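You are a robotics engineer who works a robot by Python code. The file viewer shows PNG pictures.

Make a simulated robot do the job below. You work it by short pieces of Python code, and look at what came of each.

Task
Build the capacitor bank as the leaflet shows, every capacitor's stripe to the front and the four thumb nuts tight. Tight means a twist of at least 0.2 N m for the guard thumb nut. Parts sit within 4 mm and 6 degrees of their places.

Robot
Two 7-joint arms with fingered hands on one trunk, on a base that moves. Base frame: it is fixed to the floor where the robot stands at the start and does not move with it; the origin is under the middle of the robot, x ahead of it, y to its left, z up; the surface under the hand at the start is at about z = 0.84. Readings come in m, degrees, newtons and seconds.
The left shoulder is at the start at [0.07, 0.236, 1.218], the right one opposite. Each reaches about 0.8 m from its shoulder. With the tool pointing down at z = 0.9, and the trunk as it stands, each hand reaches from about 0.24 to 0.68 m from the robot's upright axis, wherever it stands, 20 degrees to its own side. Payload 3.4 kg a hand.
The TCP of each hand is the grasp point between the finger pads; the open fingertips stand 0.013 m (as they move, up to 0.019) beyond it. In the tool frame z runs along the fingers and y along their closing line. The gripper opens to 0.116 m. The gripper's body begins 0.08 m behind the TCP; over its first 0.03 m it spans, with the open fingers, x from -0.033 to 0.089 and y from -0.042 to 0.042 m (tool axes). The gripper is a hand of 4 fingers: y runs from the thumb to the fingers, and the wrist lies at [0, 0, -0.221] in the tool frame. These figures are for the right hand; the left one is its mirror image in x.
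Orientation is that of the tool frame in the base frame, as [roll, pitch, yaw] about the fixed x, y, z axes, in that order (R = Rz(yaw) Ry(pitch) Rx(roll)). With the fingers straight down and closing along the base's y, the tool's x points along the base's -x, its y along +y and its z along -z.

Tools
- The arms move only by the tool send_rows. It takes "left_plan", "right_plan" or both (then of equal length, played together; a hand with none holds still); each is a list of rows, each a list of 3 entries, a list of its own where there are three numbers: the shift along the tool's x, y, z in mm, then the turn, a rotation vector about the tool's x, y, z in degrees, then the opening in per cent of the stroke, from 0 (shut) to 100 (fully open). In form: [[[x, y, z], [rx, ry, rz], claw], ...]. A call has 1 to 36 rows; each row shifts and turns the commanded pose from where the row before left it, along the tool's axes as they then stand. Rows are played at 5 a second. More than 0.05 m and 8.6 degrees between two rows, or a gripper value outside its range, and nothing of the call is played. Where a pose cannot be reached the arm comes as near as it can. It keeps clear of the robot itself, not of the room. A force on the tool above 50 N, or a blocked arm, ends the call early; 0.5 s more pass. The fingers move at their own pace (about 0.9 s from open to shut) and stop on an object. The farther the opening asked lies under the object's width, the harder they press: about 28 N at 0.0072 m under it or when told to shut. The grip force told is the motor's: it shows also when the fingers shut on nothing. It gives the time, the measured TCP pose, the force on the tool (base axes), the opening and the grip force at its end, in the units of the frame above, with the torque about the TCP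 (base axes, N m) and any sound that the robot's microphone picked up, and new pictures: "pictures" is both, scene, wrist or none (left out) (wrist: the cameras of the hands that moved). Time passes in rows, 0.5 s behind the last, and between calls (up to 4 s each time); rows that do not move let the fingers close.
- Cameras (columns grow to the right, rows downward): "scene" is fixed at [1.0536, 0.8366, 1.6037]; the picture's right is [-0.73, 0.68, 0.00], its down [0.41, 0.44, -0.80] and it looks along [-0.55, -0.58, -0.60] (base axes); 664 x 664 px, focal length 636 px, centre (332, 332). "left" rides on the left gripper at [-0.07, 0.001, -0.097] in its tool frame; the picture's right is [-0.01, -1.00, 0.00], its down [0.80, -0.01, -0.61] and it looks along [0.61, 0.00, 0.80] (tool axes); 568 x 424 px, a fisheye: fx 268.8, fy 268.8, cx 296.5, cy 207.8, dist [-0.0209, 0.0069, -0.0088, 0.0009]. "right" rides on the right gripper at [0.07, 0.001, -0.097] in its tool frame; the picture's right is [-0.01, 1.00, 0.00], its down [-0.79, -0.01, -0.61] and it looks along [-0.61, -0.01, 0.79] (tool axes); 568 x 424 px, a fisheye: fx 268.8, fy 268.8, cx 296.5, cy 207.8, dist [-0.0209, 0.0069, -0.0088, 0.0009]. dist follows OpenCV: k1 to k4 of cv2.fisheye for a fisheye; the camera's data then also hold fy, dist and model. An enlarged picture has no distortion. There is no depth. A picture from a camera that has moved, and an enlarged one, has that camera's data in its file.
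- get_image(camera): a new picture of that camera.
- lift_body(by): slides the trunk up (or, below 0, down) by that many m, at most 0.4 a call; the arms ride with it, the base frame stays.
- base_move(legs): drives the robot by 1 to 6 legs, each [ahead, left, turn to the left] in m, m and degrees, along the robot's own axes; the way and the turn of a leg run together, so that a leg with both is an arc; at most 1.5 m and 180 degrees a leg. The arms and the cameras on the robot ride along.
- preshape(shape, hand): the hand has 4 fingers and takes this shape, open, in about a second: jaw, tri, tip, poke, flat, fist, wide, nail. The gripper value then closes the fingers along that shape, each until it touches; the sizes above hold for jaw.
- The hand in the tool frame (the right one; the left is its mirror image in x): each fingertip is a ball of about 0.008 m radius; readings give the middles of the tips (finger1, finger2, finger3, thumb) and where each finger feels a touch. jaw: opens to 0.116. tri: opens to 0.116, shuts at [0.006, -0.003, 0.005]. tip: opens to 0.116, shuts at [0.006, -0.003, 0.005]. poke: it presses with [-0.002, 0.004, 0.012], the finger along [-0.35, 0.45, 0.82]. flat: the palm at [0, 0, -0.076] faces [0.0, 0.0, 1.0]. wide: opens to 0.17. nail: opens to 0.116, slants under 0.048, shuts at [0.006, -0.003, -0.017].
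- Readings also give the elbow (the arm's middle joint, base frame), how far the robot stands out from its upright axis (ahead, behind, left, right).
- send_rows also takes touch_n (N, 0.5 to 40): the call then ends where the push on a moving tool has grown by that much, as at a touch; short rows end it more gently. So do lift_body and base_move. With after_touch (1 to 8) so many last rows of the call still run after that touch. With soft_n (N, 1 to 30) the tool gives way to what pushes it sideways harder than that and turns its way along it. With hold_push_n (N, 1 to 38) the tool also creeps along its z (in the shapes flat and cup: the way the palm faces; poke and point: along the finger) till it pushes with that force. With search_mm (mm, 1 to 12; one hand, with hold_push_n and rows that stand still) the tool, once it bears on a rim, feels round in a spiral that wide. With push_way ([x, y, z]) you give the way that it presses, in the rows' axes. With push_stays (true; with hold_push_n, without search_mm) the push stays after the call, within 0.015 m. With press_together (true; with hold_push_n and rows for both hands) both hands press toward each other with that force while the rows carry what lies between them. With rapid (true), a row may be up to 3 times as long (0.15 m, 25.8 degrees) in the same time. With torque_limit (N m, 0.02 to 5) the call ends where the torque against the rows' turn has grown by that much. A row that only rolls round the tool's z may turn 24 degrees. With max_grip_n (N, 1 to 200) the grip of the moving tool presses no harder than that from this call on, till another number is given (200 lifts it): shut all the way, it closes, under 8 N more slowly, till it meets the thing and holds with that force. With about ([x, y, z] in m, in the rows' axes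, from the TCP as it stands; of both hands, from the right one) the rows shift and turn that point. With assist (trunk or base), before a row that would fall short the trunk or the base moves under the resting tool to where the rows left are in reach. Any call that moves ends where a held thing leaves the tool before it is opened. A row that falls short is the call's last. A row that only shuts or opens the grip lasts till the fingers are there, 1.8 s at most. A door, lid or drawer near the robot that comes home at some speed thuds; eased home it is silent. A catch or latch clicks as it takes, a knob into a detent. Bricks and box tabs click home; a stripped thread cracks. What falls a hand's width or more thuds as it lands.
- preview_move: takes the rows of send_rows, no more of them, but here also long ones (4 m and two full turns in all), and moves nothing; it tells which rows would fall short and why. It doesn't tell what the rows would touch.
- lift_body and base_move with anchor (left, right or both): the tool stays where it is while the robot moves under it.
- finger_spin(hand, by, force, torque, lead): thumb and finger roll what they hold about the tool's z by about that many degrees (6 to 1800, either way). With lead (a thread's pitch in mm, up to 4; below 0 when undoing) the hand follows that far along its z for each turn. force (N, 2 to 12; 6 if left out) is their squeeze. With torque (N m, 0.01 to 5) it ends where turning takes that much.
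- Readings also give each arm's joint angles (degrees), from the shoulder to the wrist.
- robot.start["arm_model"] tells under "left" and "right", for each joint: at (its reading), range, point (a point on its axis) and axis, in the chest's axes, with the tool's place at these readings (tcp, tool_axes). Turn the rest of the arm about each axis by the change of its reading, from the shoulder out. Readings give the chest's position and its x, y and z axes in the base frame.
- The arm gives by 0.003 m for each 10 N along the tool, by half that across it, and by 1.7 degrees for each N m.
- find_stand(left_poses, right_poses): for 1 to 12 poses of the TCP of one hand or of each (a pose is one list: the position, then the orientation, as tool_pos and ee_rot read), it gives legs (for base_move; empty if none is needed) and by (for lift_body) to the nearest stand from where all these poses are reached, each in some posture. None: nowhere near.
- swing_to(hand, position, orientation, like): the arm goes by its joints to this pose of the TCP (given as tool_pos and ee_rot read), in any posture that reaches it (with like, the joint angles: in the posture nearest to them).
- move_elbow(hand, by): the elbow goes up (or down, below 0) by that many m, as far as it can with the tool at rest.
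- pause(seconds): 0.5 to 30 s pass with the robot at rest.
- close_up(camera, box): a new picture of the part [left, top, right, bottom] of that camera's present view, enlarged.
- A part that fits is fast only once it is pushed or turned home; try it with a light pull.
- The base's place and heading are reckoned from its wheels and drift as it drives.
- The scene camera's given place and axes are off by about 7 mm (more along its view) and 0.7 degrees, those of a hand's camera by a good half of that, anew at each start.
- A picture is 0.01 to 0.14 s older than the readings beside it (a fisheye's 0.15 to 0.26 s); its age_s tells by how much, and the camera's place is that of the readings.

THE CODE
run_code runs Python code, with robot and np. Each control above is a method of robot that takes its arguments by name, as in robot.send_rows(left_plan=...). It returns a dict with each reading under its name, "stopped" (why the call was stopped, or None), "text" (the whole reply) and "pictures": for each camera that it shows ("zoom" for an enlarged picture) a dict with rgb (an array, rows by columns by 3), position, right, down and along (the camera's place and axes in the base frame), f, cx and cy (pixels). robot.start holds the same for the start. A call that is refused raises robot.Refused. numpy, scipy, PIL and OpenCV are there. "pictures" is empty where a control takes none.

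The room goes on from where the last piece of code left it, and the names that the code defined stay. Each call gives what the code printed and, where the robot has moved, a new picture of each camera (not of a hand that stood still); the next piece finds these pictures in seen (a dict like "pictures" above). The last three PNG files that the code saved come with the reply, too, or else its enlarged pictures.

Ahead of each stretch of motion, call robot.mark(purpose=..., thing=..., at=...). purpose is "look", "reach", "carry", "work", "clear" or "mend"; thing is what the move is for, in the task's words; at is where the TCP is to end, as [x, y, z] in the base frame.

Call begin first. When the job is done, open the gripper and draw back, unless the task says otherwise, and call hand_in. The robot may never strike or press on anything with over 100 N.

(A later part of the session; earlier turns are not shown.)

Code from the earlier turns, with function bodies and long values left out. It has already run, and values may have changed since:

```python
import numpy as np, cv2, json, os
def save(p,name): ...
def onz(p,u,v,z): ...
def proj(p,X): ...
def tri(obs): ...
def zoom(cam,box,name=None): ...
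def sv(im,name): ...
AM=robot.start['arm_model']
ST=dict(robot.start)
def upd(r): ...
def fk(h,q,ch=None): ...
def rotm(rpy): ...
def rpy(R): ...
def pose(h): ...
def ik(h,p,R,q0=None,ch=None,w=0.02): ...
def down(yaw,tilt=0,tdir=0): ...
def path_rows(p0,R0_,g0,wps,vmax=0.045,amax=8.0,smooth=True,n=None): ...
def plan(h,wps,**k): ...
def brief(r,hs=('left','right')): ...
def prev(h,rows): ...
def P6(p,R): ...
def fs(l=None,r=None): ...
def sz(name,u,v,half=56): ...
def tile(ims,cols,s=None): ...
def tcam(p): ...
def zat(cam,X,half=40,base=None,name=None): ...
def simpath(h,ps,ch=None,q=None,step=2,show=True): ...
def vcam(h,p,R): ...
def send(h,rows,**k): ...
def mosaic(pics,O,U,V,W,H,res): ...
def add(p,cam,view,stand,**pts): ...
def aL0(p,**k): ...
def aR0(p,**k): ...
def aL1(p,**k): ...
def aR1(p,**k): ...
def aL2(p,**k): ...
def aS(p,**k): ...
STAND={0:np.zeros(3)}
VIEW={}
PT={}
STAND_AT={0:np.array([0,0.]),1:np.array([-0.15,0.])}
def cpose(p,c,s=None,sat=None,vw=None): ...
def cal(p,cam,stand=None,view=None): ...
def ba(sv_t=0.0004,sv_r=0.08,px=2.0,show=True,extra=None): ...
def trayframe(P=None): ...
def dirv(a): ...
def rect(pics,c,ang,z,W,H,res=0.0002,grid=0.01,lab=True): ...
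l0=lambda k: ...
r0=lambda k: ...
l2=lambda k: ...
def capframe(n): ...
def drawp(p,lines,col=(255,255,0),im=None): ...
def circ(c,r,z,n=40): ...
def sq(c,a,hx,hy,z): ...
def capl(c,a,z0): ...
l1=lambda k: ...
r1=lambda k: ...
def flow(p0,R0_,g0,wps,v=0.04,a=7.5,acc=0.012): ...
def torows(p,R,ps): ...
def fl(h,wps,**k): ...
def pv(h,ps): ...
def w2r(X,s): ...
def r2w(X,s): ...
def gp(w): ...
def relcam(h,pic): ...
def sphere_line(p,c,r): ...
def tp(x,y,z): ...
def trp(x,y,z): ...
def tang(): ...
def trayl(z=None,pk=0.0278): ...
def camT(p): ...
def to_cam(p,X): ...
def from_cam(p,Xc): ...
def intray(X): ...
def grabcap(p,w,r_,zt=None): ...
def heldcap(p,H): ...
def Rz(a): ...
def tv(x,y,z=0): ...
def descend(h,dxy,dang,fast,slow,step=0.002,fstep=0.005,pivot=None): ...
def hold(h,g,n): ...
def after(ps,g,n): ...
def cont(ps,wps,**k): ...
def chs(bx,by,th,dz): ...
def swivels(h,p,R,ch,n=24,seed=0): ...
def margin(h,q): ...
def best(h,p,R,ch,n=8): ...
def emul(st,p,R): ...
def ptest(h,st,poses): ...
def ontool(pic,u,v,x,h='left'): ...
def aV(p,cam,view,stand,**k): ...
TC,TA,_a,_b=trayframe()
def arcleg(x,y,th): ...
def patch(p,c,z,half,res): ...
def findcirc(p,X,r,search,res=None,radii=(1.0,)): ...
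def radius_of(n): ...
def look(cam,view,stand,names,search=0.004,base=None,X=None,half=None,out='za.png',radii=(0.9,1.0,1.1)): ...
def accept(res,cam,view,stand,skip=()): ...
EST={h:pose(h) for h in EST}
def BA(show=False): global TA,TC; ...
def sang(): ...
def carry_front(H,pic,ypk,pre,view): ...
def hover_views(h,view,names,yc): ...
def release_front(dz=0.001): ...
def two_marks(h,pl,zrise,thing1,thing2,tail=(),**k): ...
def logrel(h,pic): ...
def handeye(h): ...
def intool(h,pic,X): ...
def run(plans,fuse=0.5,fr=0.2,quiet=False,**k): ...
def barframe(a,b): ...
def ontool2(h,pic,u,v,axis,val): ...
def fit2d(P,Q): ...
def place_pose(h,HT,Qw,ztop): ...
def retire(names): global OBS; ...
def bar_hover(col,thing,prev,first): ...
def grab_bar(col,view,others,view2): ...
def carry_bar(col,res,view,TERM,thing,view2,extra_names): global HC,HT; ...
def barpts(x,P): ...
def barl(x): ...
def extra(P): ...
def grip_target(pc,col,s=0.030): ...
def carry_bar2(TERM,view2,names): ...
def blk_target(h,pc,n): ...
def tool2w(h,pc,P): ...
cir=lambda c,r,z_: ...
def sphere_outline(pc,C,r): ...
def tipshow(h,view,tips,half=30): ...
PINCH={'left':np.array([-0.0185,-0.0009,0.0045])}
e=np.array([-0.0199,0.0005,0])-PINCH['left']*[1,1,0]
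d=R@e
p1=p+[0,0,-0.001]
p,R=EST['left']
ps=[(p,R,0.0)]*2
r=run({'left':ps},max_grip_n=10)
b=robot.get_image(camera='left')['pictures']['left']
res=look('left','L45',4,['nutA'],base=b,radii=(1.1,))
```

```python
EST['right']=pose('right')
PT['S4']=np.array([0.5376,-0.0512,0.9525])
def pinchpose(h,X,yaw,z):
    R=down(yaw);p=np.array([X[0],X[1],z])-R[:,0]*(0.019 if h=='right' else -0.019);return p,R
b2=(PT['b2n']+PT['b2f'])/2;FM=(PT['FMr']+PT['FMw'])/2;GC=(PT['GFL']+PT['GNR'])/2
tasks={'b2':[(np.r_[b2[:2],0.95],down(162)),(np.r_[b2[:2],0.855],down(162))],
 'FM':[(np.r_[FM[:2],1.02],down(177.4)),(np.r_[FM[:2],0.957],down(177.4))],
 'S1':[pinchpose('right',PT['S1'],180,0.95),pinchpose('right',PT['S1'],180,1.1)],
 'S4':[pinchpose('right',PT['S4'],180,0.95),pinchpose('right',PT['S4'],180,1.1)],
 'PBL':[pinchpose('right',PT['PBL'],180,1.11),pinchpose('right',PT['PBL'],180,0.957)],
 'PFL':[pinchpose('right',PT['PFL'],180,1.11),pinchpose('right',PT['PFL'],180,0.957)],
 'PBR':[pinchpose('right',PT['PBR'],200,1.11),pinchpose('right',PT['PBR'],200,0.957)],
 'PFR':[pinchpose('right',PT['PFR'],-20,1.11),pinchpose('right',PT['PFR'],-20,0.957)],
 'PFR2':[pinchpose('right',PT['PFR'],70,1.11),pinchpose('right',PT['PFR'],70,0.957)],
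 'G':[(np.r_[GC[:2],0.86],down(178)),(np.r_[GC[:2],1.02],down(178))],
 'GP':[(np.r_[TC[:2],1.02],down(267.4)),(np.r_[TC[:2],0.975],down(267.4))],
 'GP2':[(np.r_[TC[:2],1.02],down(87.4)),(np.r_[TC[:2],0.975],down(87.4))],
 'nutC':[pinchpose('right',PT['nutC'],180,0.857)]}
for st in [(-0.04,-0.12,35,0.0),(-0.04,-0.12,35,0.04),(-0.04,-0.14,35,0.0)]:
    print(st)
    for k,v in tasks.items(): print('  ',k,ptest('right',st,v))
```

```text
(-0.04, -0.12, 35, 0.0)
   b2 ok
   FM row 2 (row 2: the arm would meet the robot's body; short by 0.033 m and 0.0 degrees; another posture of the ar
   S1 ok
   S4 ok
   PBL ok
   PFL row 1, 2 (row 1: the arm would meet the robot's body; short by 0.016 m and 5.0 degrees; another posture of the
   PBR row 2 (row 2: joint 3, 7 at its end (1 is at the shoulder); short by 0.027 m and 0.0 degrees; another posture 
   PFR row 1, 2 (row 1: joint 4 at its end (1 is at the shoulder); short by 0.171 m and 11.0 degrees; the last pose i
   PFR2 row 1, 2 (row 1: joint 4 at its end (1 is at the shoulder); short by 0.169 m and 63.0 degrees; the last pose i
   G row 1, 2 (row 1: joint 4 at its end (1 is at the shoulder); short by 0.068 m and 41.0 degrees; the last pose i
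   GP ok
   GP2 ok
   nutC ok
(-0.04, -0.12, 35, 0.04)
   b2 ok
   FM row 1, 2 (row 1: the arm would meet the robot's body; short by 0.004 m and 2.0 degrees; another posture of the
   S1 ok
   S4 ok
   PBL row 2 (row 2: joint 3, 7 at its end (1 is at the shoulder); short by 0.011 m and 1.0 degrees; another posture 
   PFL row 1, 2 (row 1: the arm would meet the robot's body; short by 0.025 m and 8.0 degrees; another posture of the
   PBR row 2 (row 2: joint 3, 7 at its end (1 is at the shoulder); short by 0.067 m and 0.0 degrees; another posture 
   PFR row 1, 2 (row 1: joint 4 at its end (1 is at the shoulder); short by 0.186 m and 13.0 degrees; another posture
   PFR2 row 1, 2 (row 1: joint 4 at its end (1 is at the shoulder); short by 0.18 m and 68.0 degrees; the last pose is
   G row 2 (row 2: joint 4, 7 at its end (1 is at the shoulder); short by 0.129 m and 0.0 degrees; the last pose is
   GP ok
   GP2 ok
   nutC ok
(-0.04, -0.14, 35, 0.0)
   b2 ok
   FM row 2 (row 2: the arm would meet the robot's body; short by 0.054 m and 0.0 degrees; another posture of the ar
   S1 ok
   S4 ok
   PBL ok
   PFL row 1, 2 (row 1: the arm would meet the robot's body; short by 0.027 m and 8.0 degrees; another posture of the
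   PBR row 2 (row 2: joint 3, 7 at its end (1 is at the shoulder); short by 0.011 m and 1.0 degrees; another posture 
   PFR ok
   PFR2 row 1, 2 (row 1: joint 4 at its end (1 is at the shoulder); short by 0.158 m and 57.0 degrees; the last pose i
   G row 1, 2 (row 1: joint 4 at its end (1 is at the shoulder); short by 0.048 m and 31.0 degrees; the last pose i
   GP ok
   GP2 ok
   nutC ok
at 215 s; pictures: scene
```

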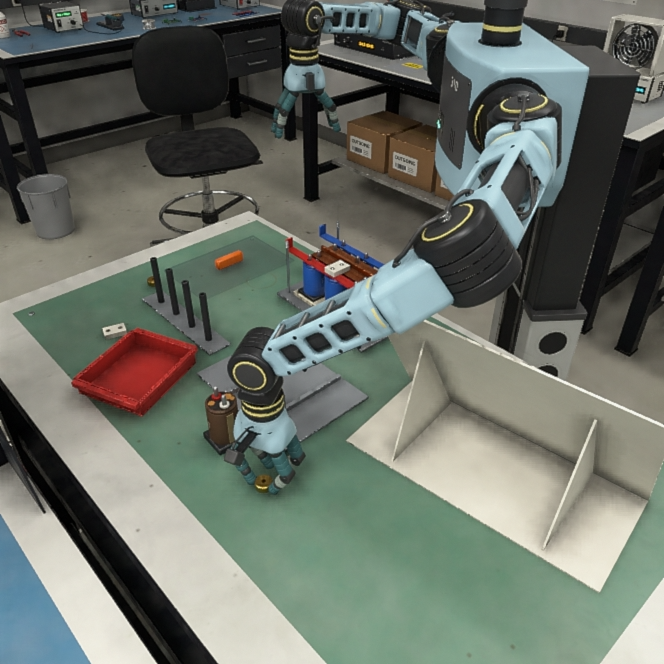

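```python
def PP(X,yaw,z): return pinchpose('right',X,yaw,z)
def W_(x,y,z,yaw): return (np.array([x,y,z]),down(yaw))
def routes(yPBL=180,yPFL=180,yPBR=200,yPFR=-20,yS=180):
    A=[W_(0.6,-0.2,1.05,180),W_(*b2[:2],0.95,162),W_(*b2[:2],0.855,162)]
    A2=[W_(0.55,-0.2,1.03,170),W_(0.42,-0.02,1.03,177),W_(*FM[:2],1.02,177.4),W_(*FM[:2],0.957,177.4)]
    B=[PP(PT['S4'],yS,1.02),PP(PT['S4'],yS,0.95),PP(PT['S4'],yS,1.11),PP(PT['PBL'],yPBL,1.11),PP(PT['PBL'],yPBL,0.957)]
    C=[PP(PT['S3'],yS,1.02),PP(PT['S3'],yS,0.95),PP(PT['S3'],yS,1.11),PP(PT['PFL'],yPFL,1.11),PP(PT['PFL'],yPFL,0.957)]
    D=[PP(PT['S2'],yS,1.02),PP(PT['S2'],yS,0.95),PP(PT['S2'],yS,1.11),PP(PT['PBR'],yPBR,1.11),PP(PT['PBR'],yPBR,0.957)]
    E=[PP(PT['S1'],240,1.02),PP(PT['S1'],240,0.95),PP(PT['S1'],240,1.11),W_(0.36,-0.1,1.11,290),PP(PT['PFR'],yPFR,1.11),PP(PT['PFR'],yPFR,0.957)]
    F=[W_(*GC[:2],1.0,178),W_(*GC[:2],0.86,178),W_(*GC[:2],1.0,178),W_(0.32,-0.15,1.02,220),W_(*TC[:2],1.02,267.4),W_(*TC[:2],0.975,267.4)]
    H=[PP(PT['nutC'],180,1.0),PP(PT['nutC'],180,0.857)]
    return dict(b2=A,FM=A2,PBL=B,PFL=C,PBR=D,PFR=E,G=F,nutC=H)
RT_=routes()
import time;t0=time.time()
for st in [(-0.10,-0.20,50,0.0),(-0.10,-0.20,50,-0.08),(-0.085,-0.17,43,-0.04),(-0.12,-0.24,56,-0.04)]:
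    print(st)
    for k,v in RT_.items():
        s=ptest('right',st,v)
        if s!='ok': print('  ',k,s)
print(time.time()-t0)
```

```text
(-0.1, -0.2, 50, 0.0)
   FM row 2, 3, 4 (row 2: joint 6, 7 at its end (1 is at the shoulder); short by 0.079 m and 2.0 degrees; another po
   PFL row 4, 5 (row 4: joint 3, 7 at its end (1 is at the shoulder); short by 0.212 m and 1.0 degrees; another postu
   PBR row 5 (row 5: joint 3, 7 at its end (1 is at the shoulder); short by 0.02 m and 1.0 degrees; another posture o
   G row 1, 2, 3, 4 (row 1: joint 4 at its end (1 is at the shoulder); short by 0.035 m and 38.0 degrees; another p
(-0.1, -0.2, 50, -0.08)
   FM row 3, 4 (row 3: joint 3, 7 at its end (1 is at the shoulder); short by 0.215 m and 0.0 degrees; another postu
   PFL row 4, 5 (row 4: joint 3, 7 at its end (1 is at the shoulder); short by 0.026 m and 1.0 degrees; another postu
   G row 1, 2, 3, 4 (row 1: joint 4 at its end (1 is at the shoulder); short by 0.013 m and 13.0 degrees; another p
(-0.085, -0.17, 43, -0.04)
   FM row 3, 4 (row 3: joint 3, 7 at its end (1 is at the shoulder); short by 0.205 m and 1.0 degrees; another postu
   PFL row 4, 5 (row 4: the arm would meet the robot's body; short by 0.009 m and 0.0 degrees; another posture of the
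   G row 1, 2, 3, 4 (row 1: joint 4 at its end (1 is at the shoulder); short by 0.025 m and 31.0 degrees; another p
(-0.12, -0.24, 56, -0.04)
   FM row 3, 4 (row 3: joint 2, 7 at its end (1 is at the shoulder); short by 0.171 m and 0.0 degrees; another postu
   PFL row 4, 5 (row 4: joint 3, 7 at its end (1 is at the shoulder); short by 0.175 m and 1.0 degrees; another postu
   G row 1, 2, 3, 4 (row 1: joint 4 at its end (1 is at the shoulder); short by 0.006 m and 6.0 degrees; another po
12.455358028411865
at 215 s; pictures: scene
```

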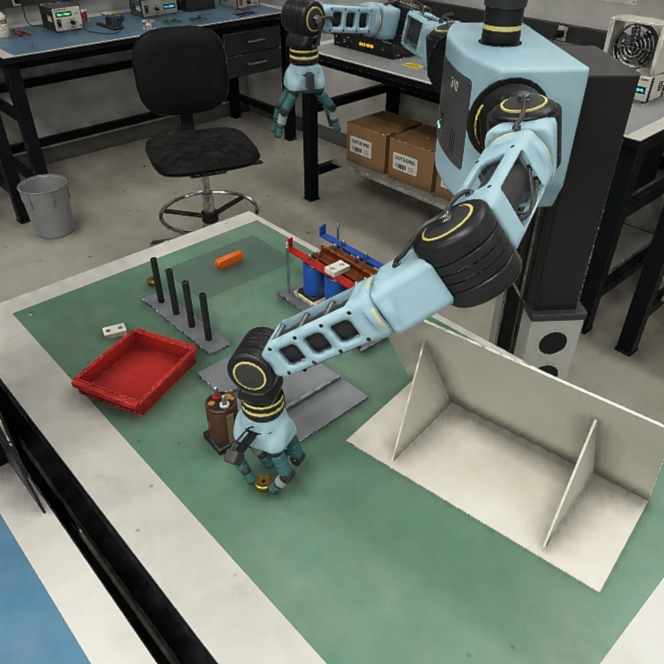

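```python
print(AM['right']['range'])
def chain(h,st,poses,q=None):
    ch=chs(*st);q=np.array(ST[h+'_joint angles']) if q is None else q;out=[]
    for p,R in poses:
        q,e,er=ik(h,np.array(p),R,q,ch);out.append(q);print('    ',np.round(p,3),round(np.degrees(np.arctan2(R[1,0],R[0,0]))),q.round(),round(e,1),round(er,1),'elb',fk(h,q,ch)[2][3].round(2))
    return q
st=(-0.10,-0.20,50,0.0)
q=chain('right',st,[W_(0.5,-0.2,1.05,0),W_(*b2[:2],0.855,-18),W_(0.45,-0.05,1.03,0),W_(*FM[:2],0.957,-2.6),PP(PT['S4'],0,0.95),PP(PT['PBL'],0,1.11),PP(PT['PBL'],0,0.957),PP(PT['PFL'],0,1.11),PP(PT['PFL'],0,0.957),PP(PT['PFR'],-20,1.11),PP(PT['PFR'],-20,0.957),PP(PT['PBR'],-90,1.11),PP(PT['PBR'],-150,0.957),W_(*GC[:2],1.0,-2),W_(*GC[:2],0.86,-2),W_(*TC[:2],0.975,-92.6)])
```

```text
[[-66.0, 170.0], [-23.0, 147.0], [-147.0, 147.0], [2.0, 144.0], [-164.0, 164.0], [-115.0, 115.0], [-172.0, 172.0]]
     [ 0.5  -0.2   1.05] 0 [ 81.  92. -72. 107. -87.  99. -25.] 0.0 0.0 elb [ 0.35 -0.46  1.22]
     [ 0.658 -0.203  0.855] -18 [ 66.  60. -78.  41. -91.  75. -42.] 0.0 0.0 elb [ 0.39 -0.33  1.16]
     [ 0.45 -0.05  1.03] 0 [ 81.  66. -73. 101. -92.  99.  -5.] 0.0 0.0 elb [ 0.4  -0.35  1.2 ]
     [0.22  0.057 0.957] -3 [  74.   34.  -80.  112. -102.   95.   39.] 0.0 0.0 elb [ 0.38 -0.2   1.16]
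     [ 0.519 -0.051  0.95 ] 0 [ 74.  62. -76.  84. -97.  89. -18.] 0.0 0.0 elb [ 0.4  -0.33  1.18]
     [0.311 0.167 1.11 ] 0 [ 94.  16. -75.  67. -92. 106.  10.] 0.0 0.0 elb [ 0.34 -0.12  1.25]
     [0.311 0.167 0.957] 0 [  80.   19.  -82.   71. -100.   91.   11.] 0.0 0.0 elb [ 0.34 -0.14  1.18]
     [0.171 0.174 1.11 ] 0 [ 94.   6. -75.  77. -89. 106.  32.] 0.0 0.0 elb [ 0.3  -0.09  1.25]
     [0.171 0.174 0.957] 0 [  80.    8.  -85.   81. -100.   92.   32.] 0.0 0.0 elb [ 0.31 -0.1   1.18]
     [ 0.161 -0.049  1.11 ] -20 [ 95.  42. -70. 135. -70. 104.  76.] 0.0 0.0 elb [ 0.39 -0.23  1.25]
     [ 0.161 -0.049  0.957] -20 [  79.   45.  -90.  139. -101.   91.   75.] 0.0 0.0 elb [ 0.39 -0.25  1.18]
     [ 0.319 -0.043  1.11 ] -90 [ 97.  61. -76. 120. -77. 105. 111.] 0.0 0.0 elb [ 0.4  -0.32  1.24]
     [ 0.336 -0.053  0.957] -150 [ 80.  67. -87. 123. -96.  87. 166.] 0.0 0.0 elb [ 0.39 -0.35  1.2 ]
     [ 0.334 -0.257  1.   ] -2 [ 96. 117. -94. 143. -87.  95. -12.] 9.5 4.1 elb [ 0.26 -0.54  1.21]
     [ 0.334 -0.257  0.86 ] -2 [  84.  111. -119.  140. -116.   67.   -4.] 0.0 0.0 elb [ 0.28 -0.53  1.21]
     [0.255 0.056 0.975] -93 [ 95.  38. -99. 110. -89.  83. 124.] 0.0 0.0 elb [ 0.39 -0.22  1.23]
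at 215 s; pictures: none, as the robot has not moved
```

```python
def routes():
    A=[W_(0.55,-0.2,1.05,-10),W_(*b2[:2],0.95,-18),W_(*b2[:2],0.855,-18),W_(*b2[:2],0.95,-18),W_(0.60,-0.18,1.02,-10),W_(0.42,-0.02,1.03,-2),W_(*FM[:2],1.02,-2.6),W_(*FM[:2],0.957,-2.6)]
    B=[PP(PT['S4'],-20,1.02),PP(PT['S4'],-20,0.95),PP(PT['S4'],-20,1.11),PP(PT['PBL'],-25,1.11),PP(PT['PBL'],-25,0.957)]
    C=[PP(PT['S3'],-20,1.02),PP(PT['S3'],-20,0.95),PP(PT['S3'],-20,1.11),PP(PT['PFL'],0,1.11),PP(PT['PFL'],0,0.957)]
    D=[PP(PT['S2'],-90,1.02),PP(PT['S2'],-90,0.95),PP(PT['S2'],-90,1.11),PP(PT['PBR'],-138,1.11),PP(PT['PBR'],-138,0.957)]
    E=[PP(PT['S1'],-60,1.02),PP(PT['S1'],-60,0.95),PP(PT['S1'],-60,1.11),W_(0.36,-0.1,1.11,-50),PP(PT['PFR'],-45,1.11),PP(PT['PFR'],-45,0.957)]
    F=[W_(0.38,-0.2,1.02,-20),W_(*GC[:2],0.95,-2),W_(*GC[:2],0.86,-2),W_(*GC[:2],0.95,-2),W_(0.34,-0.22,1.02,-10),W_(*TC[:2],1.02,-92.6),W_(*TC[:2],0.975,-92.6)]
    H=[PP(PT['nutC'],0,1.0),PP(PT['nutC'],0,0.857)]
    return dict(b2FM=A,PBL=B,PFL=C,PBR=D,PFR=E,G=F,nutC=H)
RT_=routes()
for st in [(-0.10,-0.20,50,0.0),(-0.115,-0.19,50,0.0),(-0.11,-0.18,47,0.0),(-0.125,-0.21,54,0.0),(-0.11,-0.19,50,0.03)]:
    print(st)
    for k,v in RT_.items():
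        s=ptest('right',st,v)
        if s!='ok': print('  ',k,s)
sc=cal(robot.get_image(camera='scene')['pictures']['scene'],'scene',0,'S')
for n,(u,v) in dict(chair=(208,218),chair_r=(258,212),leg=(311,198),bin=(55,236),leg2=(625,335)).items(): print(n,onz(sc,u,v,0.0))
print('table corners',onz(sc,250,212,0.84),onz(sc,0,305,0.84))
```

```text
(-0.1, -0.2, 50, 0.0)
   G row 2, 3, 4, 5, 6 (row 2: joint 4 at its end (1 is at the shoulder); short by 0.035 m and 6.0 degrees; another
(-0.115, -0.19, 50, 0.0)
   G row 2, 4 (row 2: joint 4 at its end (1 is at the shoulder); short by 0.008 m and 1.0 degrees; another posture 
(-0.11, -0.18, 47, 0.0)
   G row 2, 5 (row 2: joint 4 at its end (1 is at the shoulder); short by 0.006 m and 1.0 degrees; another posture 
(-0.125, -0.21, 54, 0.0)
(-0.11, -0.19, 50, 0.03)
   G row 5 (row 5: joint 4 at its end (1 is at the shoulder); short by 0.06 m and 6.0 degrees; another posture of t
chair [-0.6827 -1.9697 -0.    ]
chair_r [-0.9317 -1.8372  0.    ]
leg [-1.2749 -1.768   0.    ]
bin [ 0.027  -2.3523  0.    ]
leg2 [-1.3254  0.1433  0.    ]
table corners [ 0.1226 -0.4537  0.84  ] [ 0.7854 -0.4666  0.84  ]
at 215 s; pictures: scene
```

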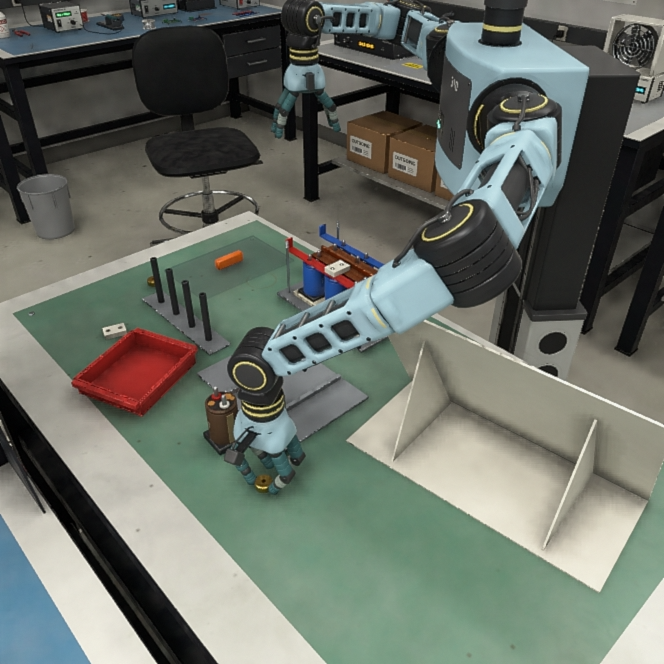

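```python
b=robot.get_image(camera='right')['pictures']['right'];bc=cal(b,'right')
z=zoom('right',[270,20,490,240],'za.png');zc=cal(z,'right')
cx,cy,ct=ST['robot x, y, heading']
for zz in (0.15,0.2,0.25,0.3):
    print(zz,[ (Rz(-ct)@(onz(bc,u,v,zz)-[cx,cy,0]))[:2].round(3).tolist() for u,v in [(318,113),(330,98),(350,92),(400,108),(417,130),(416,143)]])
print(robot.start['stands out'])
```

```text
0.15 [[0.213, -0.098], [0.183, -0.174], [0.111, -0.222], [-0.12, -0.223], [-0.241, -0.154], [-0.264, -0.093]]
0.2 [[0.221, -0.112], [0.192, -0.185], [0.124, -0.23], [-0.098, -0.231], [-0.212, -0.165], [-0.234, -0.107]]
0.25 [[0.228, -0.126], [0.201, -0.195], [0.136, -0.238], [-0.075, -0.24], [-0.184, -0.177], [-0.205, -0.121]]
0.3 [[0.236, -0.14], [0.21, -0.206], [0.148, -0.247], [-0.052, -0.248], [-0.155, -0.188], [-0.175, -0.135]]
[0.608, 0.263, 0.412, 0.519]
at 215 s; pictures: za.png
```

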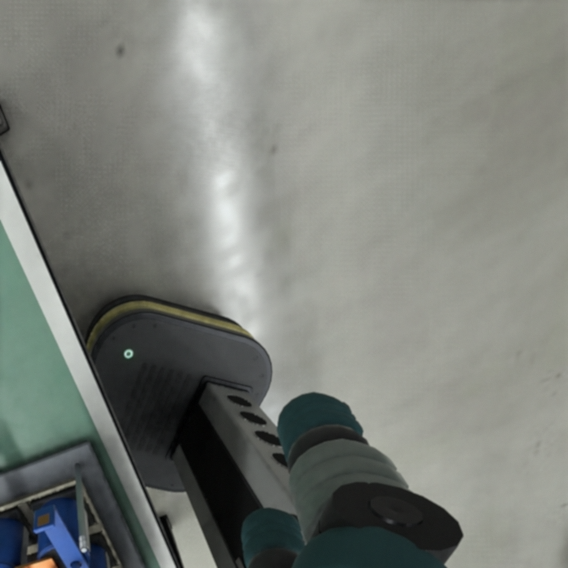

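```python
print('foot',onz(bc,272,66,0.02))
p,R=EST['left'];pk=np.array([0.513,0.239,1.155])
pl=fl('left',[dict(p=p+[0,0,0.03],r=0.01,v=0.01),dict(p=[0.665,0.285,0.99],r=0.05),dict(p=[0.60,0.24,1.11],R=down(-135),r=0.06),dict(p=pk,R=down(-120))],v=0.035,acc=0.01)
if pv('left',pl):
    robot.mark(purpose='carry',thing='thumb nut',at=[float(x) for x in pk])
    r=run({'left':pl});print(r['left_fingertips'])
def nutin(h,guess,rh=0.0033):
    "held nut's hole in the tool frame (depth as guessed) and a picture"
    b=robot.get_image(camera=h)['pictures'][h];bc=cal(b,h);X=tool2w(h,bc,guess);u,v=proj(bc,X);z=zoom(h,[u-42,v-48,u+42,v+36]);zc=cal(z,h)
    Y,s,rr,sh=findcirc(zc,X,rh,0.004,radii=(0.94,0.97,1.0,1.03,1.06));T=intool(h,zc,Y)
    print('nut in tool',T.round(4),'score',round(s,2),'r',round(rr*1000,2))
    return T,drawp(zc,[cir(Y,0.0135,Y[2]-0.001),cir(Y,0.0135,Y[2]-0.012),cir(Y,rr,Y[2])])
T,im=nutin('left',[-0.0163,-0.0008,-0.001]);sv(im,'za.png')
```

```text
foot [ 0.2544 -0.2007  0.02  ]
16 rows; every row is in reach
left err mm [-0.8  0.9 -1. ] deg [-0.14 -0.04 -0.2 ]
t 218.6 stopped: None
left [0.5122, 0.2399, 1.154] [-179.9, -0.1, -120.2] F [0.6, 0.2, -1.0] T [0.0, 0.0, 0.02] w 0.0189 gf 10.1 q [106.0, 77.0, -91.7, 130.0, -78.3, 98.2, 64.0] elb [0.505, 0.5411, 1.3263]
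['left_touch: [[-0.0166, 0.0125, 0.0046], -, -, [-0.0168, -0.0126, 0.0042]]', "left joints allow a turn about the tool's z of: [230.0, -100.0]"]
[[-0.019, 0.0182, 0.0051], [0.0199, 0.0061, 0.0008], [0.02, -0.0073, 0.0007], [-0.0186, -0.0177, 0.0033]]
nut in tool [-0.0155 -0.0009 -0.001 ] score 0.87 r 3.3
at 219 s; pictures: scene, left, za.png
```

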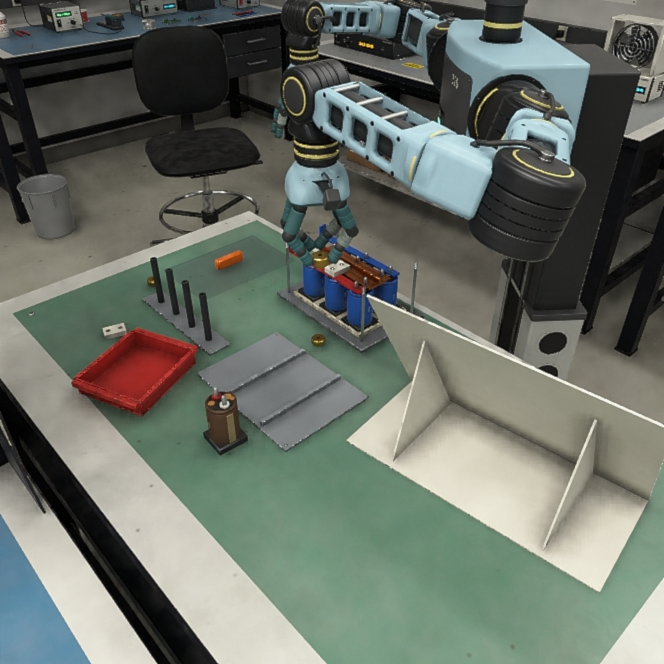

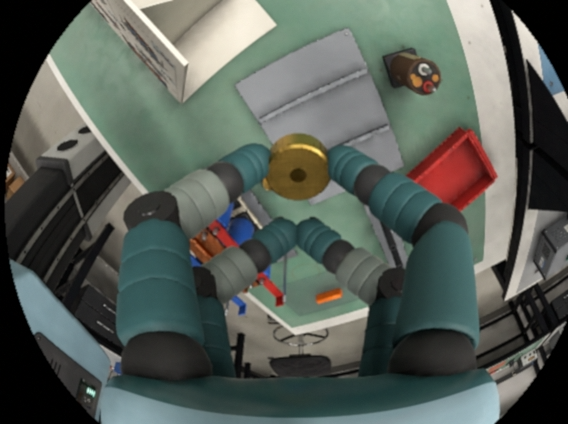

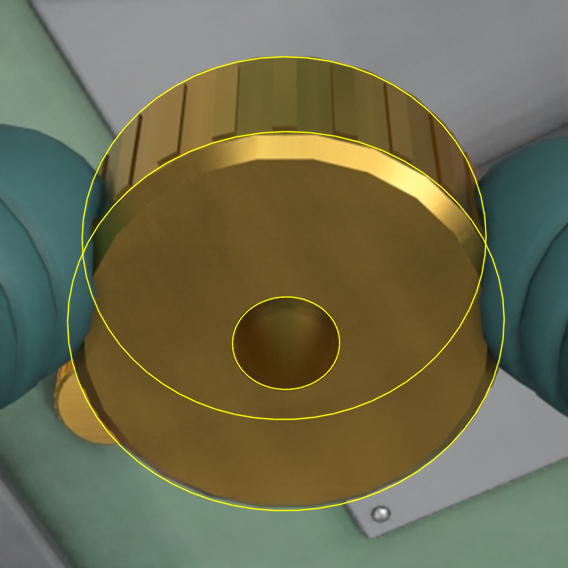

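```python
b=robot.get_image(camera='right')['pictures']['right'];bc=cal(b,'right')
z=zoom('right',[220,0,330,110],'za.png');zc2=cal(z,'right')
print('foot',onz(bc,267,12,0.02),onz(bc,272,20,0.02))
leg=arcleg(-0.125,-0.21,54);print(leg)
cx,cy,ct=ST['robot x, y, heading'];P=np.array([cx,cy,0.]);th=ct;N=40
hl=Rz(-ct)@(EST['left'][0]-P);hr=Rz(-ct)@(pose('right')[0]-P);el=Rz(-ct)@(np.array(ST['left_elbow'])-P)
for i in range(N+1):
    if i%5==0: print(P[:2].round(3),round(th),'L',(P+Rz(th)@hl).round(2),'R',(P+Rz(th)@hr).round(2),'elbL',(P+Rz(th)@el).round(2))
    P=P+Rz(th+leg[2]/N/2)@np.array([leg[0],leg[1],0])/N;th+=leg[2]/N
```

```text
foot [ 0.1551 -0.432   0.02  ] [ 0.1543 -0.3885  0.02  ]
[-0.2750673963267693, -0.5038668440790456, 94.2]
[0.064 0.265] -40 L [0.51 0.24 1.15] R [ 0.12 -0.22  1.13] elbL [0.5  0.54 1.33]
[0.001 0.233] -28 L [0.44 0.3  1.15] R [ 0.16 -0.23  1.13] elbL [0.38 0.59 1.33]
[-0.055  0.188] -17 L [0.37 0.34 1.15] R [ 0.19 -0.23  1.13] elbL [0.24 0.62 1.33]
[-0.101  0.132] -5 L [0.28 0.37 1.15] R [ 0.23 -0.23  1.13] elbL [0.1  0.61 1.33]
[-0.134  0.069] 7 L [0.19 0.38 1.15] R [ 0.26 -0.22  1.13] elbL [-0.04  0.58  1.33]
[-0.153 -0.   ] 19 L [0.1  0.37 1.15] R [ 0.29 -0.2   1.13] elbL [-0.16  0.52  1.33]
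[-0.159 -0.072] 30 L [0.01 0.34 1.15] R [ 0.32 -0.18  1.13] elbL [-0.27  0.44  1.33]
[-0.149 -0.142] 42 L [-0.06  0.3   1.15] R [ 0.34 -0.15  1.13] elbL [-0.36  0.33  1.33]
[-0.125 -0.21 ] 54 L [-0.13  0.24  1.15] R [ 0.35 -0.12  1.13] elbL [-0.43  0.21  1.33]
at 219 s; pictures: za.png
```

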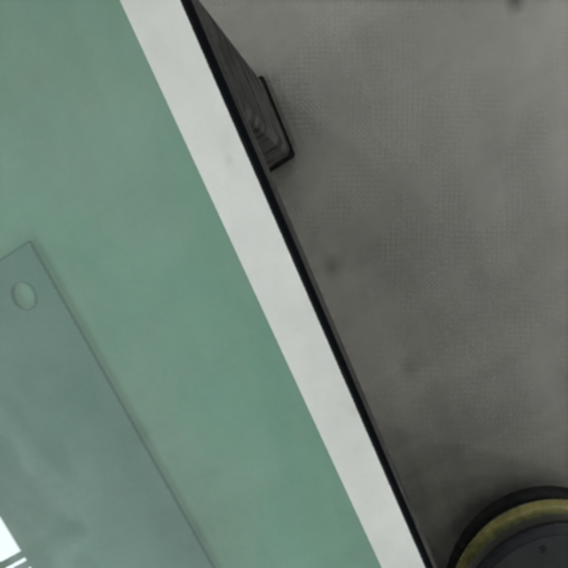

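```python
robot.mark(purpose='reach',thing='white block',at=[float(b2[0]),float(b2[1]),0.855])
r=upd(robot.base_move(legs=[leg]));brief(r);print(r['robot x, y, heading'],r['chest position'])
if not r['stopped']:
    r=upd(robot.lift_body(by=-0.075));brief(r);print(r['robot x, y, heading'],r['chest position'])
T,im=nutin('left',[-0.0155,-0.0008,-0.001]);sv(im,'za.png');print(r['left_touch'])
```

```text
t 223.6 stopped: None
left [-0.1233, 0.25, 1.1536] [-179.9, 0.2, -27.6] F [-0.4, -0.6, -0.4] T [-0.04, -0.02, 0.02] w 0.0195 gf 9.9 q [106.0, 76.8, -91.6, 130.1, -78.4, 98.4, 64.3] elb [-0.4271, 0.2313, 1.3255]
right [0.3513, -0.1159, 1.1289] [179.9, 0.2, -23.8] F [-0.4, 0.1, -0.1] T [0.0, 0.01, 0.01] w 0.1161 gf 0.0 q [81.9, 86.8, -71.9, 128.0, -84.0, 98.0, 27.8] elb [0.3447, -0.4199, 1.3058]
[-0.1311, -0.1994, 52.4] [-0.1268, -0.1959, 1.3026]
t 225.0 stopped: None
left [-0.1239, 0.2506, 1.0795] [-179.9, 0.2, -27.6] F [-0.1, -0.2, -0.6] T [0.0, -0.03, 0.01] w 0.0195 gf 9.7 q [106.0, 76.7, -91.4, 130.0, -78.2, 98.6, 64.3] elb [-0.4252, 0.2288, 1.2503]
right [0.3517, -0.1163, 1.0558] [179.9, 0.2, -23.8] F [0.5, 0.0, 0.2] T [-0.01, 0.01, 0.01] w 0.1161 gf 0.0 q [82.2, 86.8, -71.8, 128.0, -83.8, 98.2, 27.8] elb [0.3424, -0.4194, 1.2325]
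[-0.1311, -0.1994, 52.4] [-0.1258, -0.1961, 1.2279]
nut in tool [-0.0154 -0.0019 -0.001 ] score 1.69 r 3.3
[[-0.0169, 0.0119, 0.0042], None, None, [-0.0171, -0.014, 0.0034]]
at 225 s; pictures: scene, right, left, za.png
```

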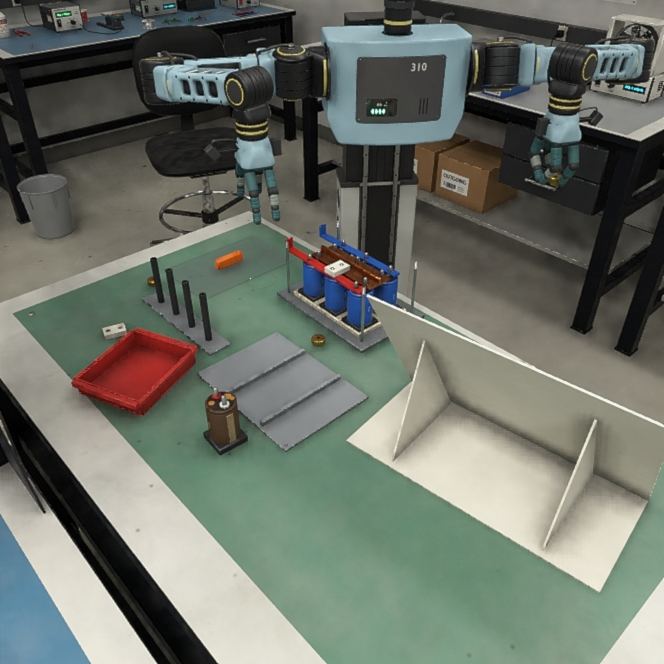

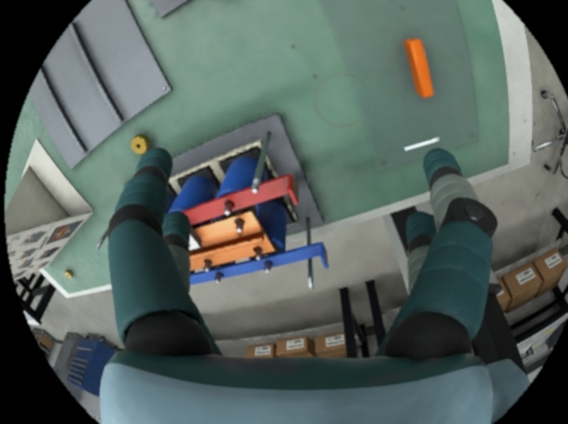

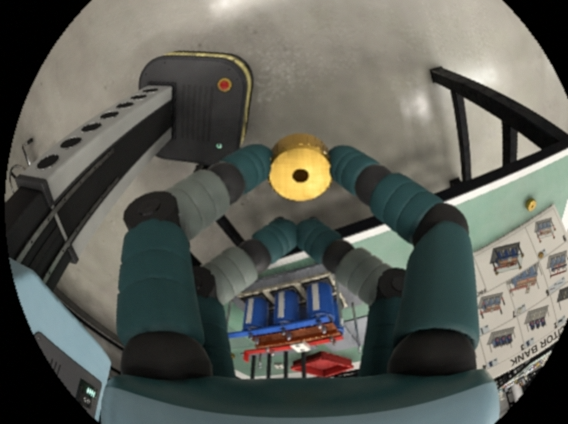

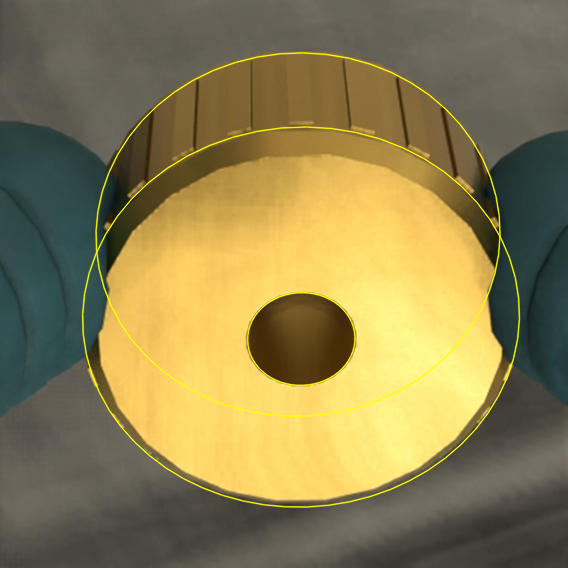

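```python
retire(['nutA'])
SD=5;STAND[5]=STAND[4].copy();STAND_AT[5]=np.array(ST['robot x, y, heading'][:2])
EST['left']=pose('left');EST['right']=pose('right')
b=robot.get_image(camera='right')['pictures']['right'];logrel('right',b)
res=look('right','R50',5,['nutB'],search=0.02,base=b,radii=(1.1,),out='za.png')
sv(drawp(cal(b,'right',5,'R50'),[cir(PT[n],0.004,PT[n][2]) for n in ['nutB','PBR','PFR','BRr','BRw','FRr','FRw','FMr','FMw','GNR','PBL','nutD']],im=None).repeat(2,0).repeat(2,1),'zb.png')
```

```text
nutB off mm [1.5 1.6] score 1.31 r 3.3
at 225 s; pictures: za.png, zb.png
```

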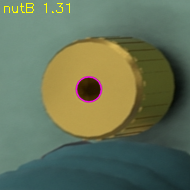

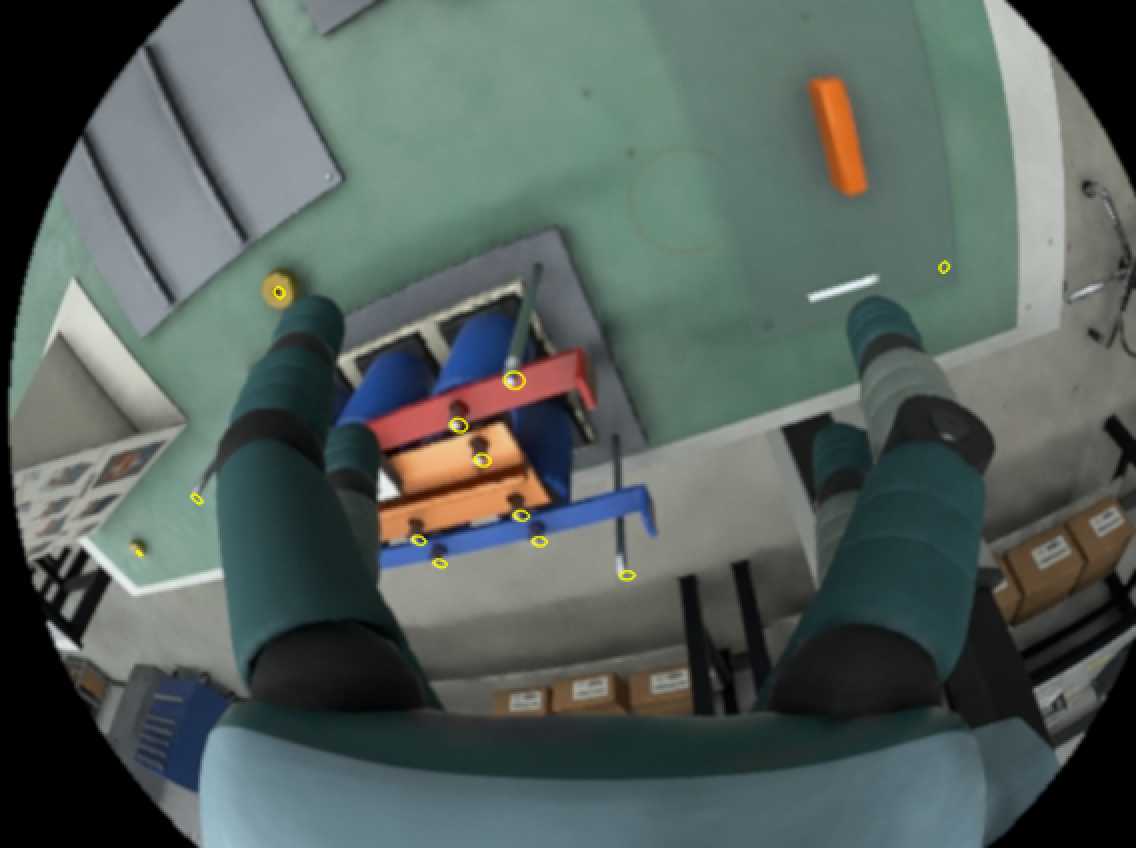

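```python
names=['nutB','PBR','PFR','BRr','BRw','FRr','FRw','FMr','FMw','GNR']
X={n:PT[n]+[0.0015,0.0016,0] for n in names}
res=look('right','R50',5,names,search=0.003,base=b,X=X,radii=(1.0,1.1))
```

```text
nutB off mm [-0.2 -0. ] score 1.29 r 3.3
PBR off mm [-1.3  0.4] score 1.33 r 2.0
PFR off mm [-2.5  1.7] score 0.45 r 2.0
BRr off mm [-1.2  0.7] score 1.27 r 2.0
BRw off mm [-1.1  0.9] score 1.03 r 2.0
FRr off mm [-1.7  1.6] score 1.2 r 2.0
FRw off mm [-1.8  1.8] score 0.73 r 2.0
FMr off mm [-0.8  2.1] score 1.1 r 2.0
FMw off mm [-0.8  2.4] score 0.72 r 2.0
GNR off mm [-2.5  1.8] score 0.29 r 4.0
at 225 s; pictures: za.png
```

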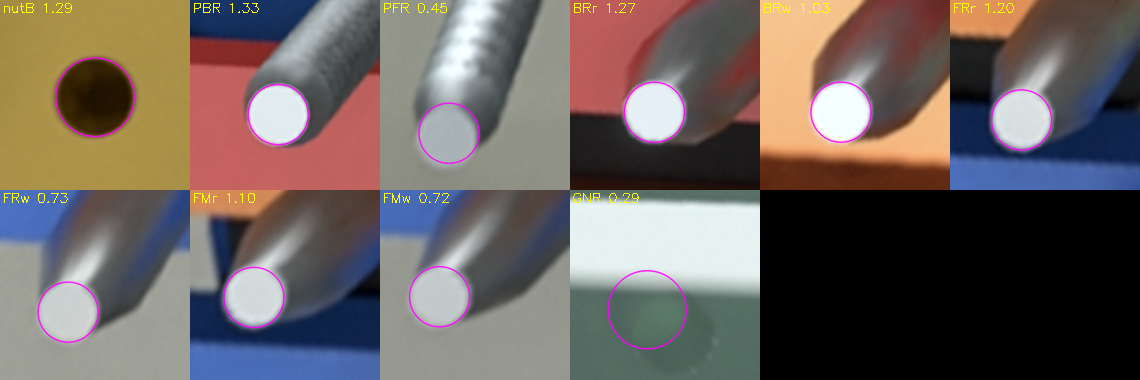

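```python
accept(res,'right','R50',5,skip=('GNR','PFR'))
S4save=PT['S4'].copy()
BA();PT['S4']=PT.get('S4',S4save);print(STAND[5],VIEW['R50'],TC,TA)
s=zat('scene',[0.66,-0.17,0.86],55);sc=cal(s,'scene',0,'S');save(s,'za.png')
s2=zat('scene',[0.537,-0.14,0.9],55,name='zb.png')
sv(rect([sc],[0.66,-0.17],0,0.875,0.2,0.2,res=0.0003,grid=0.02),'zc.png')
```

```text
[-0.0005 -0.0018  0.0115] [-0.     -0.0001 -0.0003 -0.0005 -0.0013  0.0011] [0.2545 0.0559 0.9776] -2.765150245049602
at 225 s; pictures: za.png, zb.png, zc.png
```

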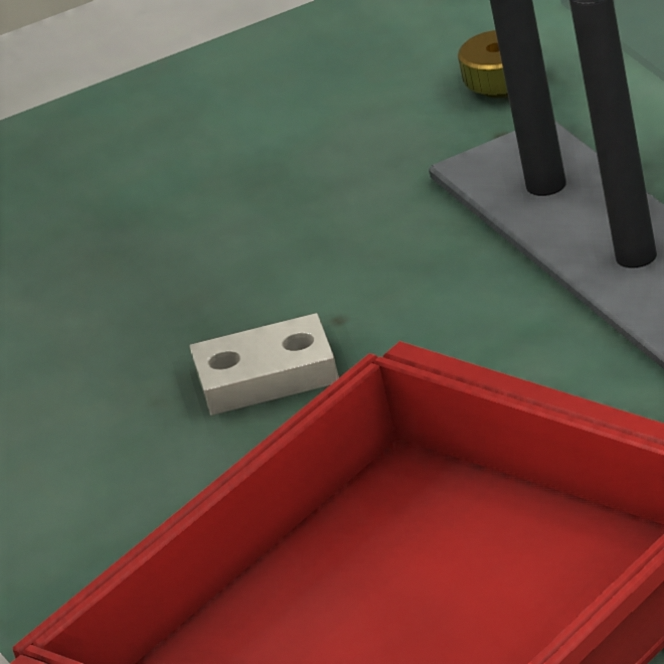

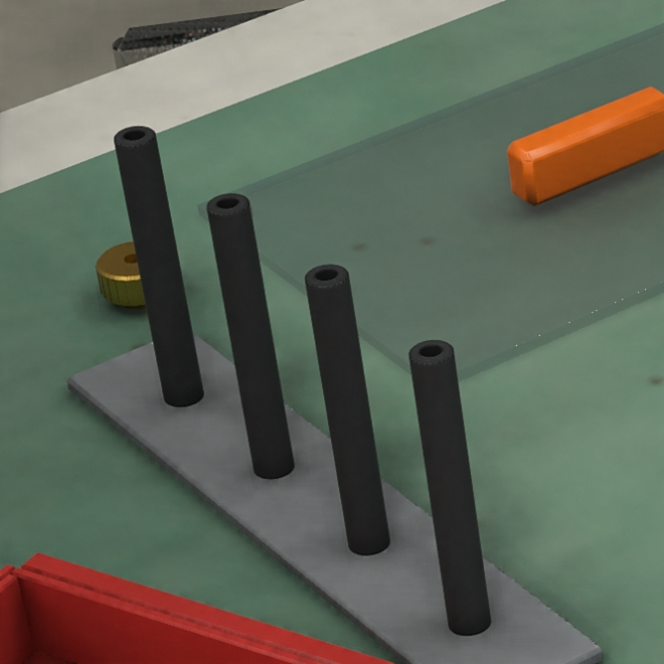

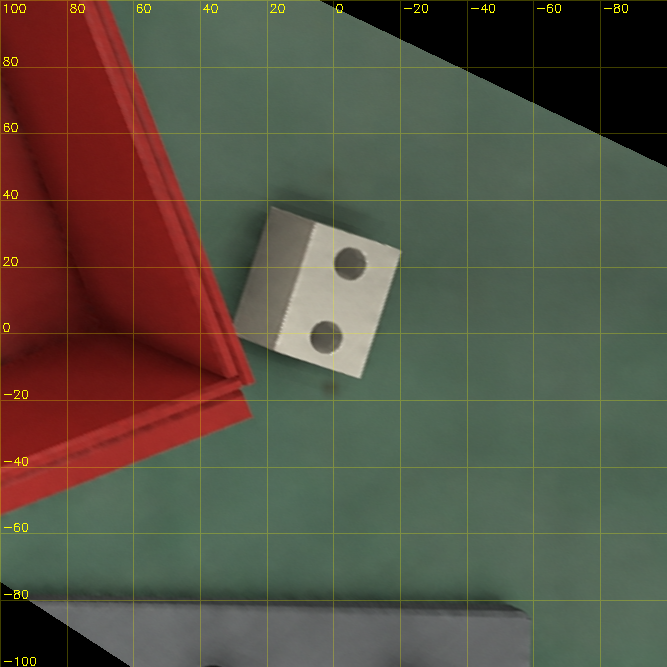

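```python
b2=(PT['b2n']+PT['b2f'])/2;e=PT['b2f']-PT['b2n'];a2=np.degrees(np.arctan2(e[1],e[0]))-sang();pb=w2r(b2,5);pb[2]=0.8548;Rb=down(a2);print(pb,a2)
pl=fl('right',[dict(p=[0.60,-0.205,1.03],R=Rb,g=gp(0.045),r=0.06),dict(p=pb+[-0.005,-0.003,0.11],g=gp(0.035),r=0.04),dict(p=pb+[0,-0.002,0.05],v=0.02)],v=0.04)
if pv('right',pl):
    robot.mark(purpose='reach',thing='white block',at=[float(x) for x in pb])
    r=run({'right':pl});print(r['right_fingertips'])
```

```text
[ 0.6582 -0.2103  0.8548] -18.518634687385646
13 rows; every row is in reach
right err mm [-1.7  0.2 -1.3] deg [ 0.09 -0.03 -0.08]
t 228.2 stopped: None
right [0.6565, -0.2121, 0.9035] [-179.9, 0.0, -18.6] F [-0.5, 0.2, -0.4] T [-0.01, 0.04, -0.01] w 0.0348 gf 0.0 q [70.8, 61.8, -78.1, 34.4, -90.8, 79.5, -47.3] elb [0.3715, -0.3104, 1.182]
['left_touch: [[-0.0176, 0.0122, 0.0037], -, -, [-0.017, -0.0145, 0.0036]]', "right joints allow a turn about the tool's z of: [220.0, -120.0]"]
[[0.0191, 0.0246, 0.0041], [-0.0191, 0.0247, 0.0042], [-0.0193, -0.025, 0.0051], [0.0196, -0.025, 0.0054]]
at 228 s; pictures: scene, right
```

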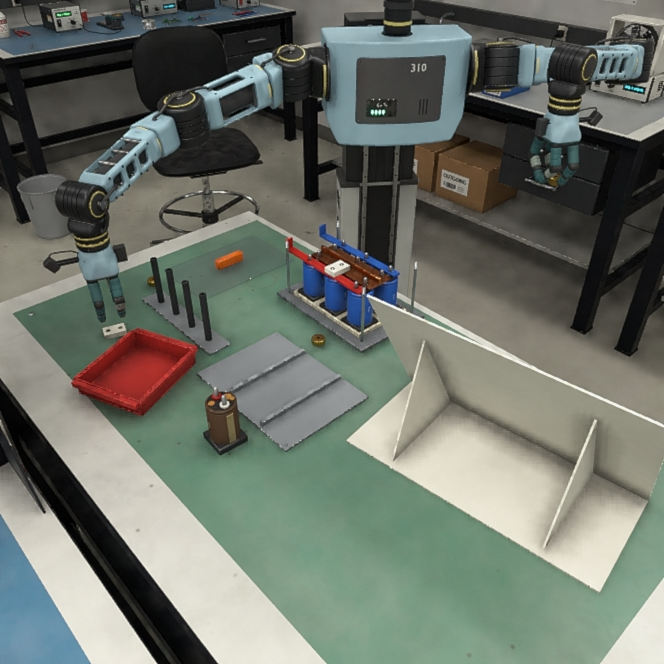

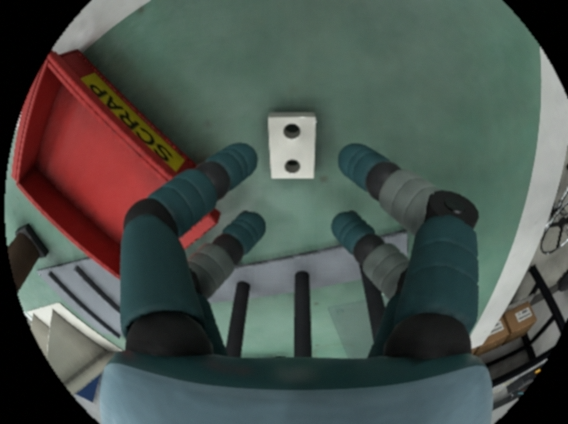

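```python
b=robot.get_image(camera='right')['pictures']['right'];logrel('right',b)
res=look('right','R51',5,['b2n','b2f'],base=b,search=0.006);accept(res,'right','R51',5)
HT=np.array([intool('right',cal(res[n][0],'right',5,'R51'),res[n][2]) for n in ['b2n','b2f']]);print(HT)
z=zoom('right',[170,170,260,260],'zb.png');zc=cal(z,'right',5,'R51')
s=zat('scene',[0.655,-0.18,0.89],45,name='zc.png');sc=cal(s,'scene',0,'S')
```

```text
b2n off mm [ 1.2 -0.3] score 1.38 r 5.0
b2f off mm [ 1.1 -0.4] score 1.5 r 5.0
[[-0.0096 -0.0032  0.0513]
 [ 0.014  -0.0031  0.0513]]
at 228 s; pictures: za.png, zb.png, zc.png
```

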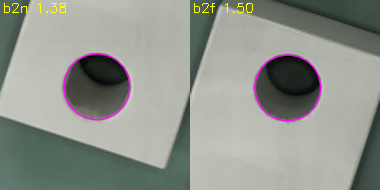

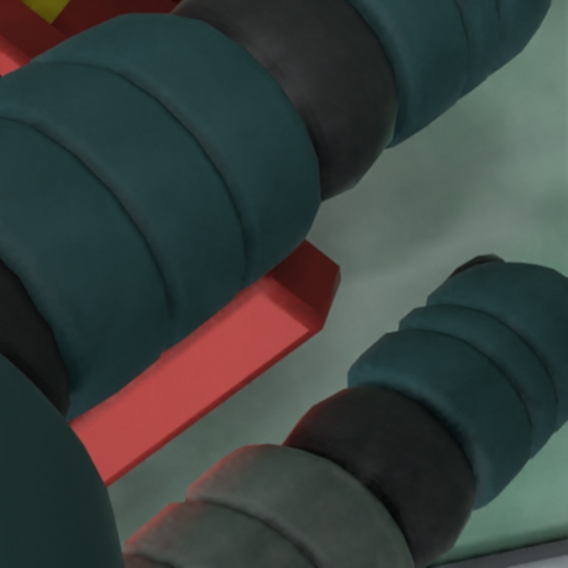

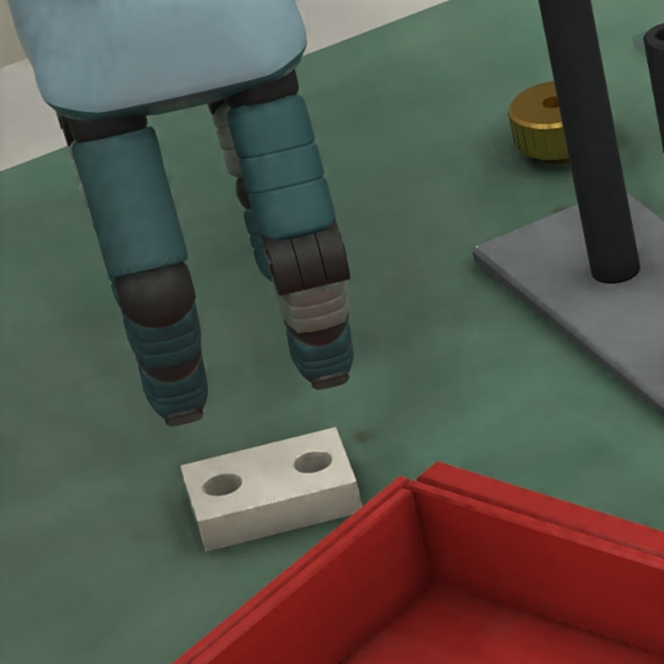

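```python
C1,e1=tri([(sc,437,462),(zc,322,328)]);C2,e2=tri([(sc,418,479),(zc,268,277)]);D,e3=tri([(sc,320,328),(zc,378,478)])
print(C1,e1,C2,e2,e3)
off=HT.mean(0)-[0,0,0.0028]
for C in (C1,C2): print('corner in tool at grasp',intool('right',zc,C)-off)
print('DIP in tool',intool('right',zc,D))
ims=tipshow('right','R51',[(0.019,0.0254,0.005),(0.019,-0.0254,0.005),(-0.019,0.0254,0.005),(-0.019,-0.0254,0.005)])
sv(tile(ims,2),'za.png')
```

```text
[ 0.6355 -0.1454  0.8743] [0.0005, 0.0005] [ 0.643  -0.1428  0.8736] [0.0009, 0.0009] [0.0009, 0.0009]
corner in tool at grasp [-0.0402 -0.048  -0.0199]
corner in tool at grasp [-0.0338 -0.0528 -0.0192]
DIP in tool [-0.0193 -0.0338 -0.0105]
at 228 s; pictures: za.png
```

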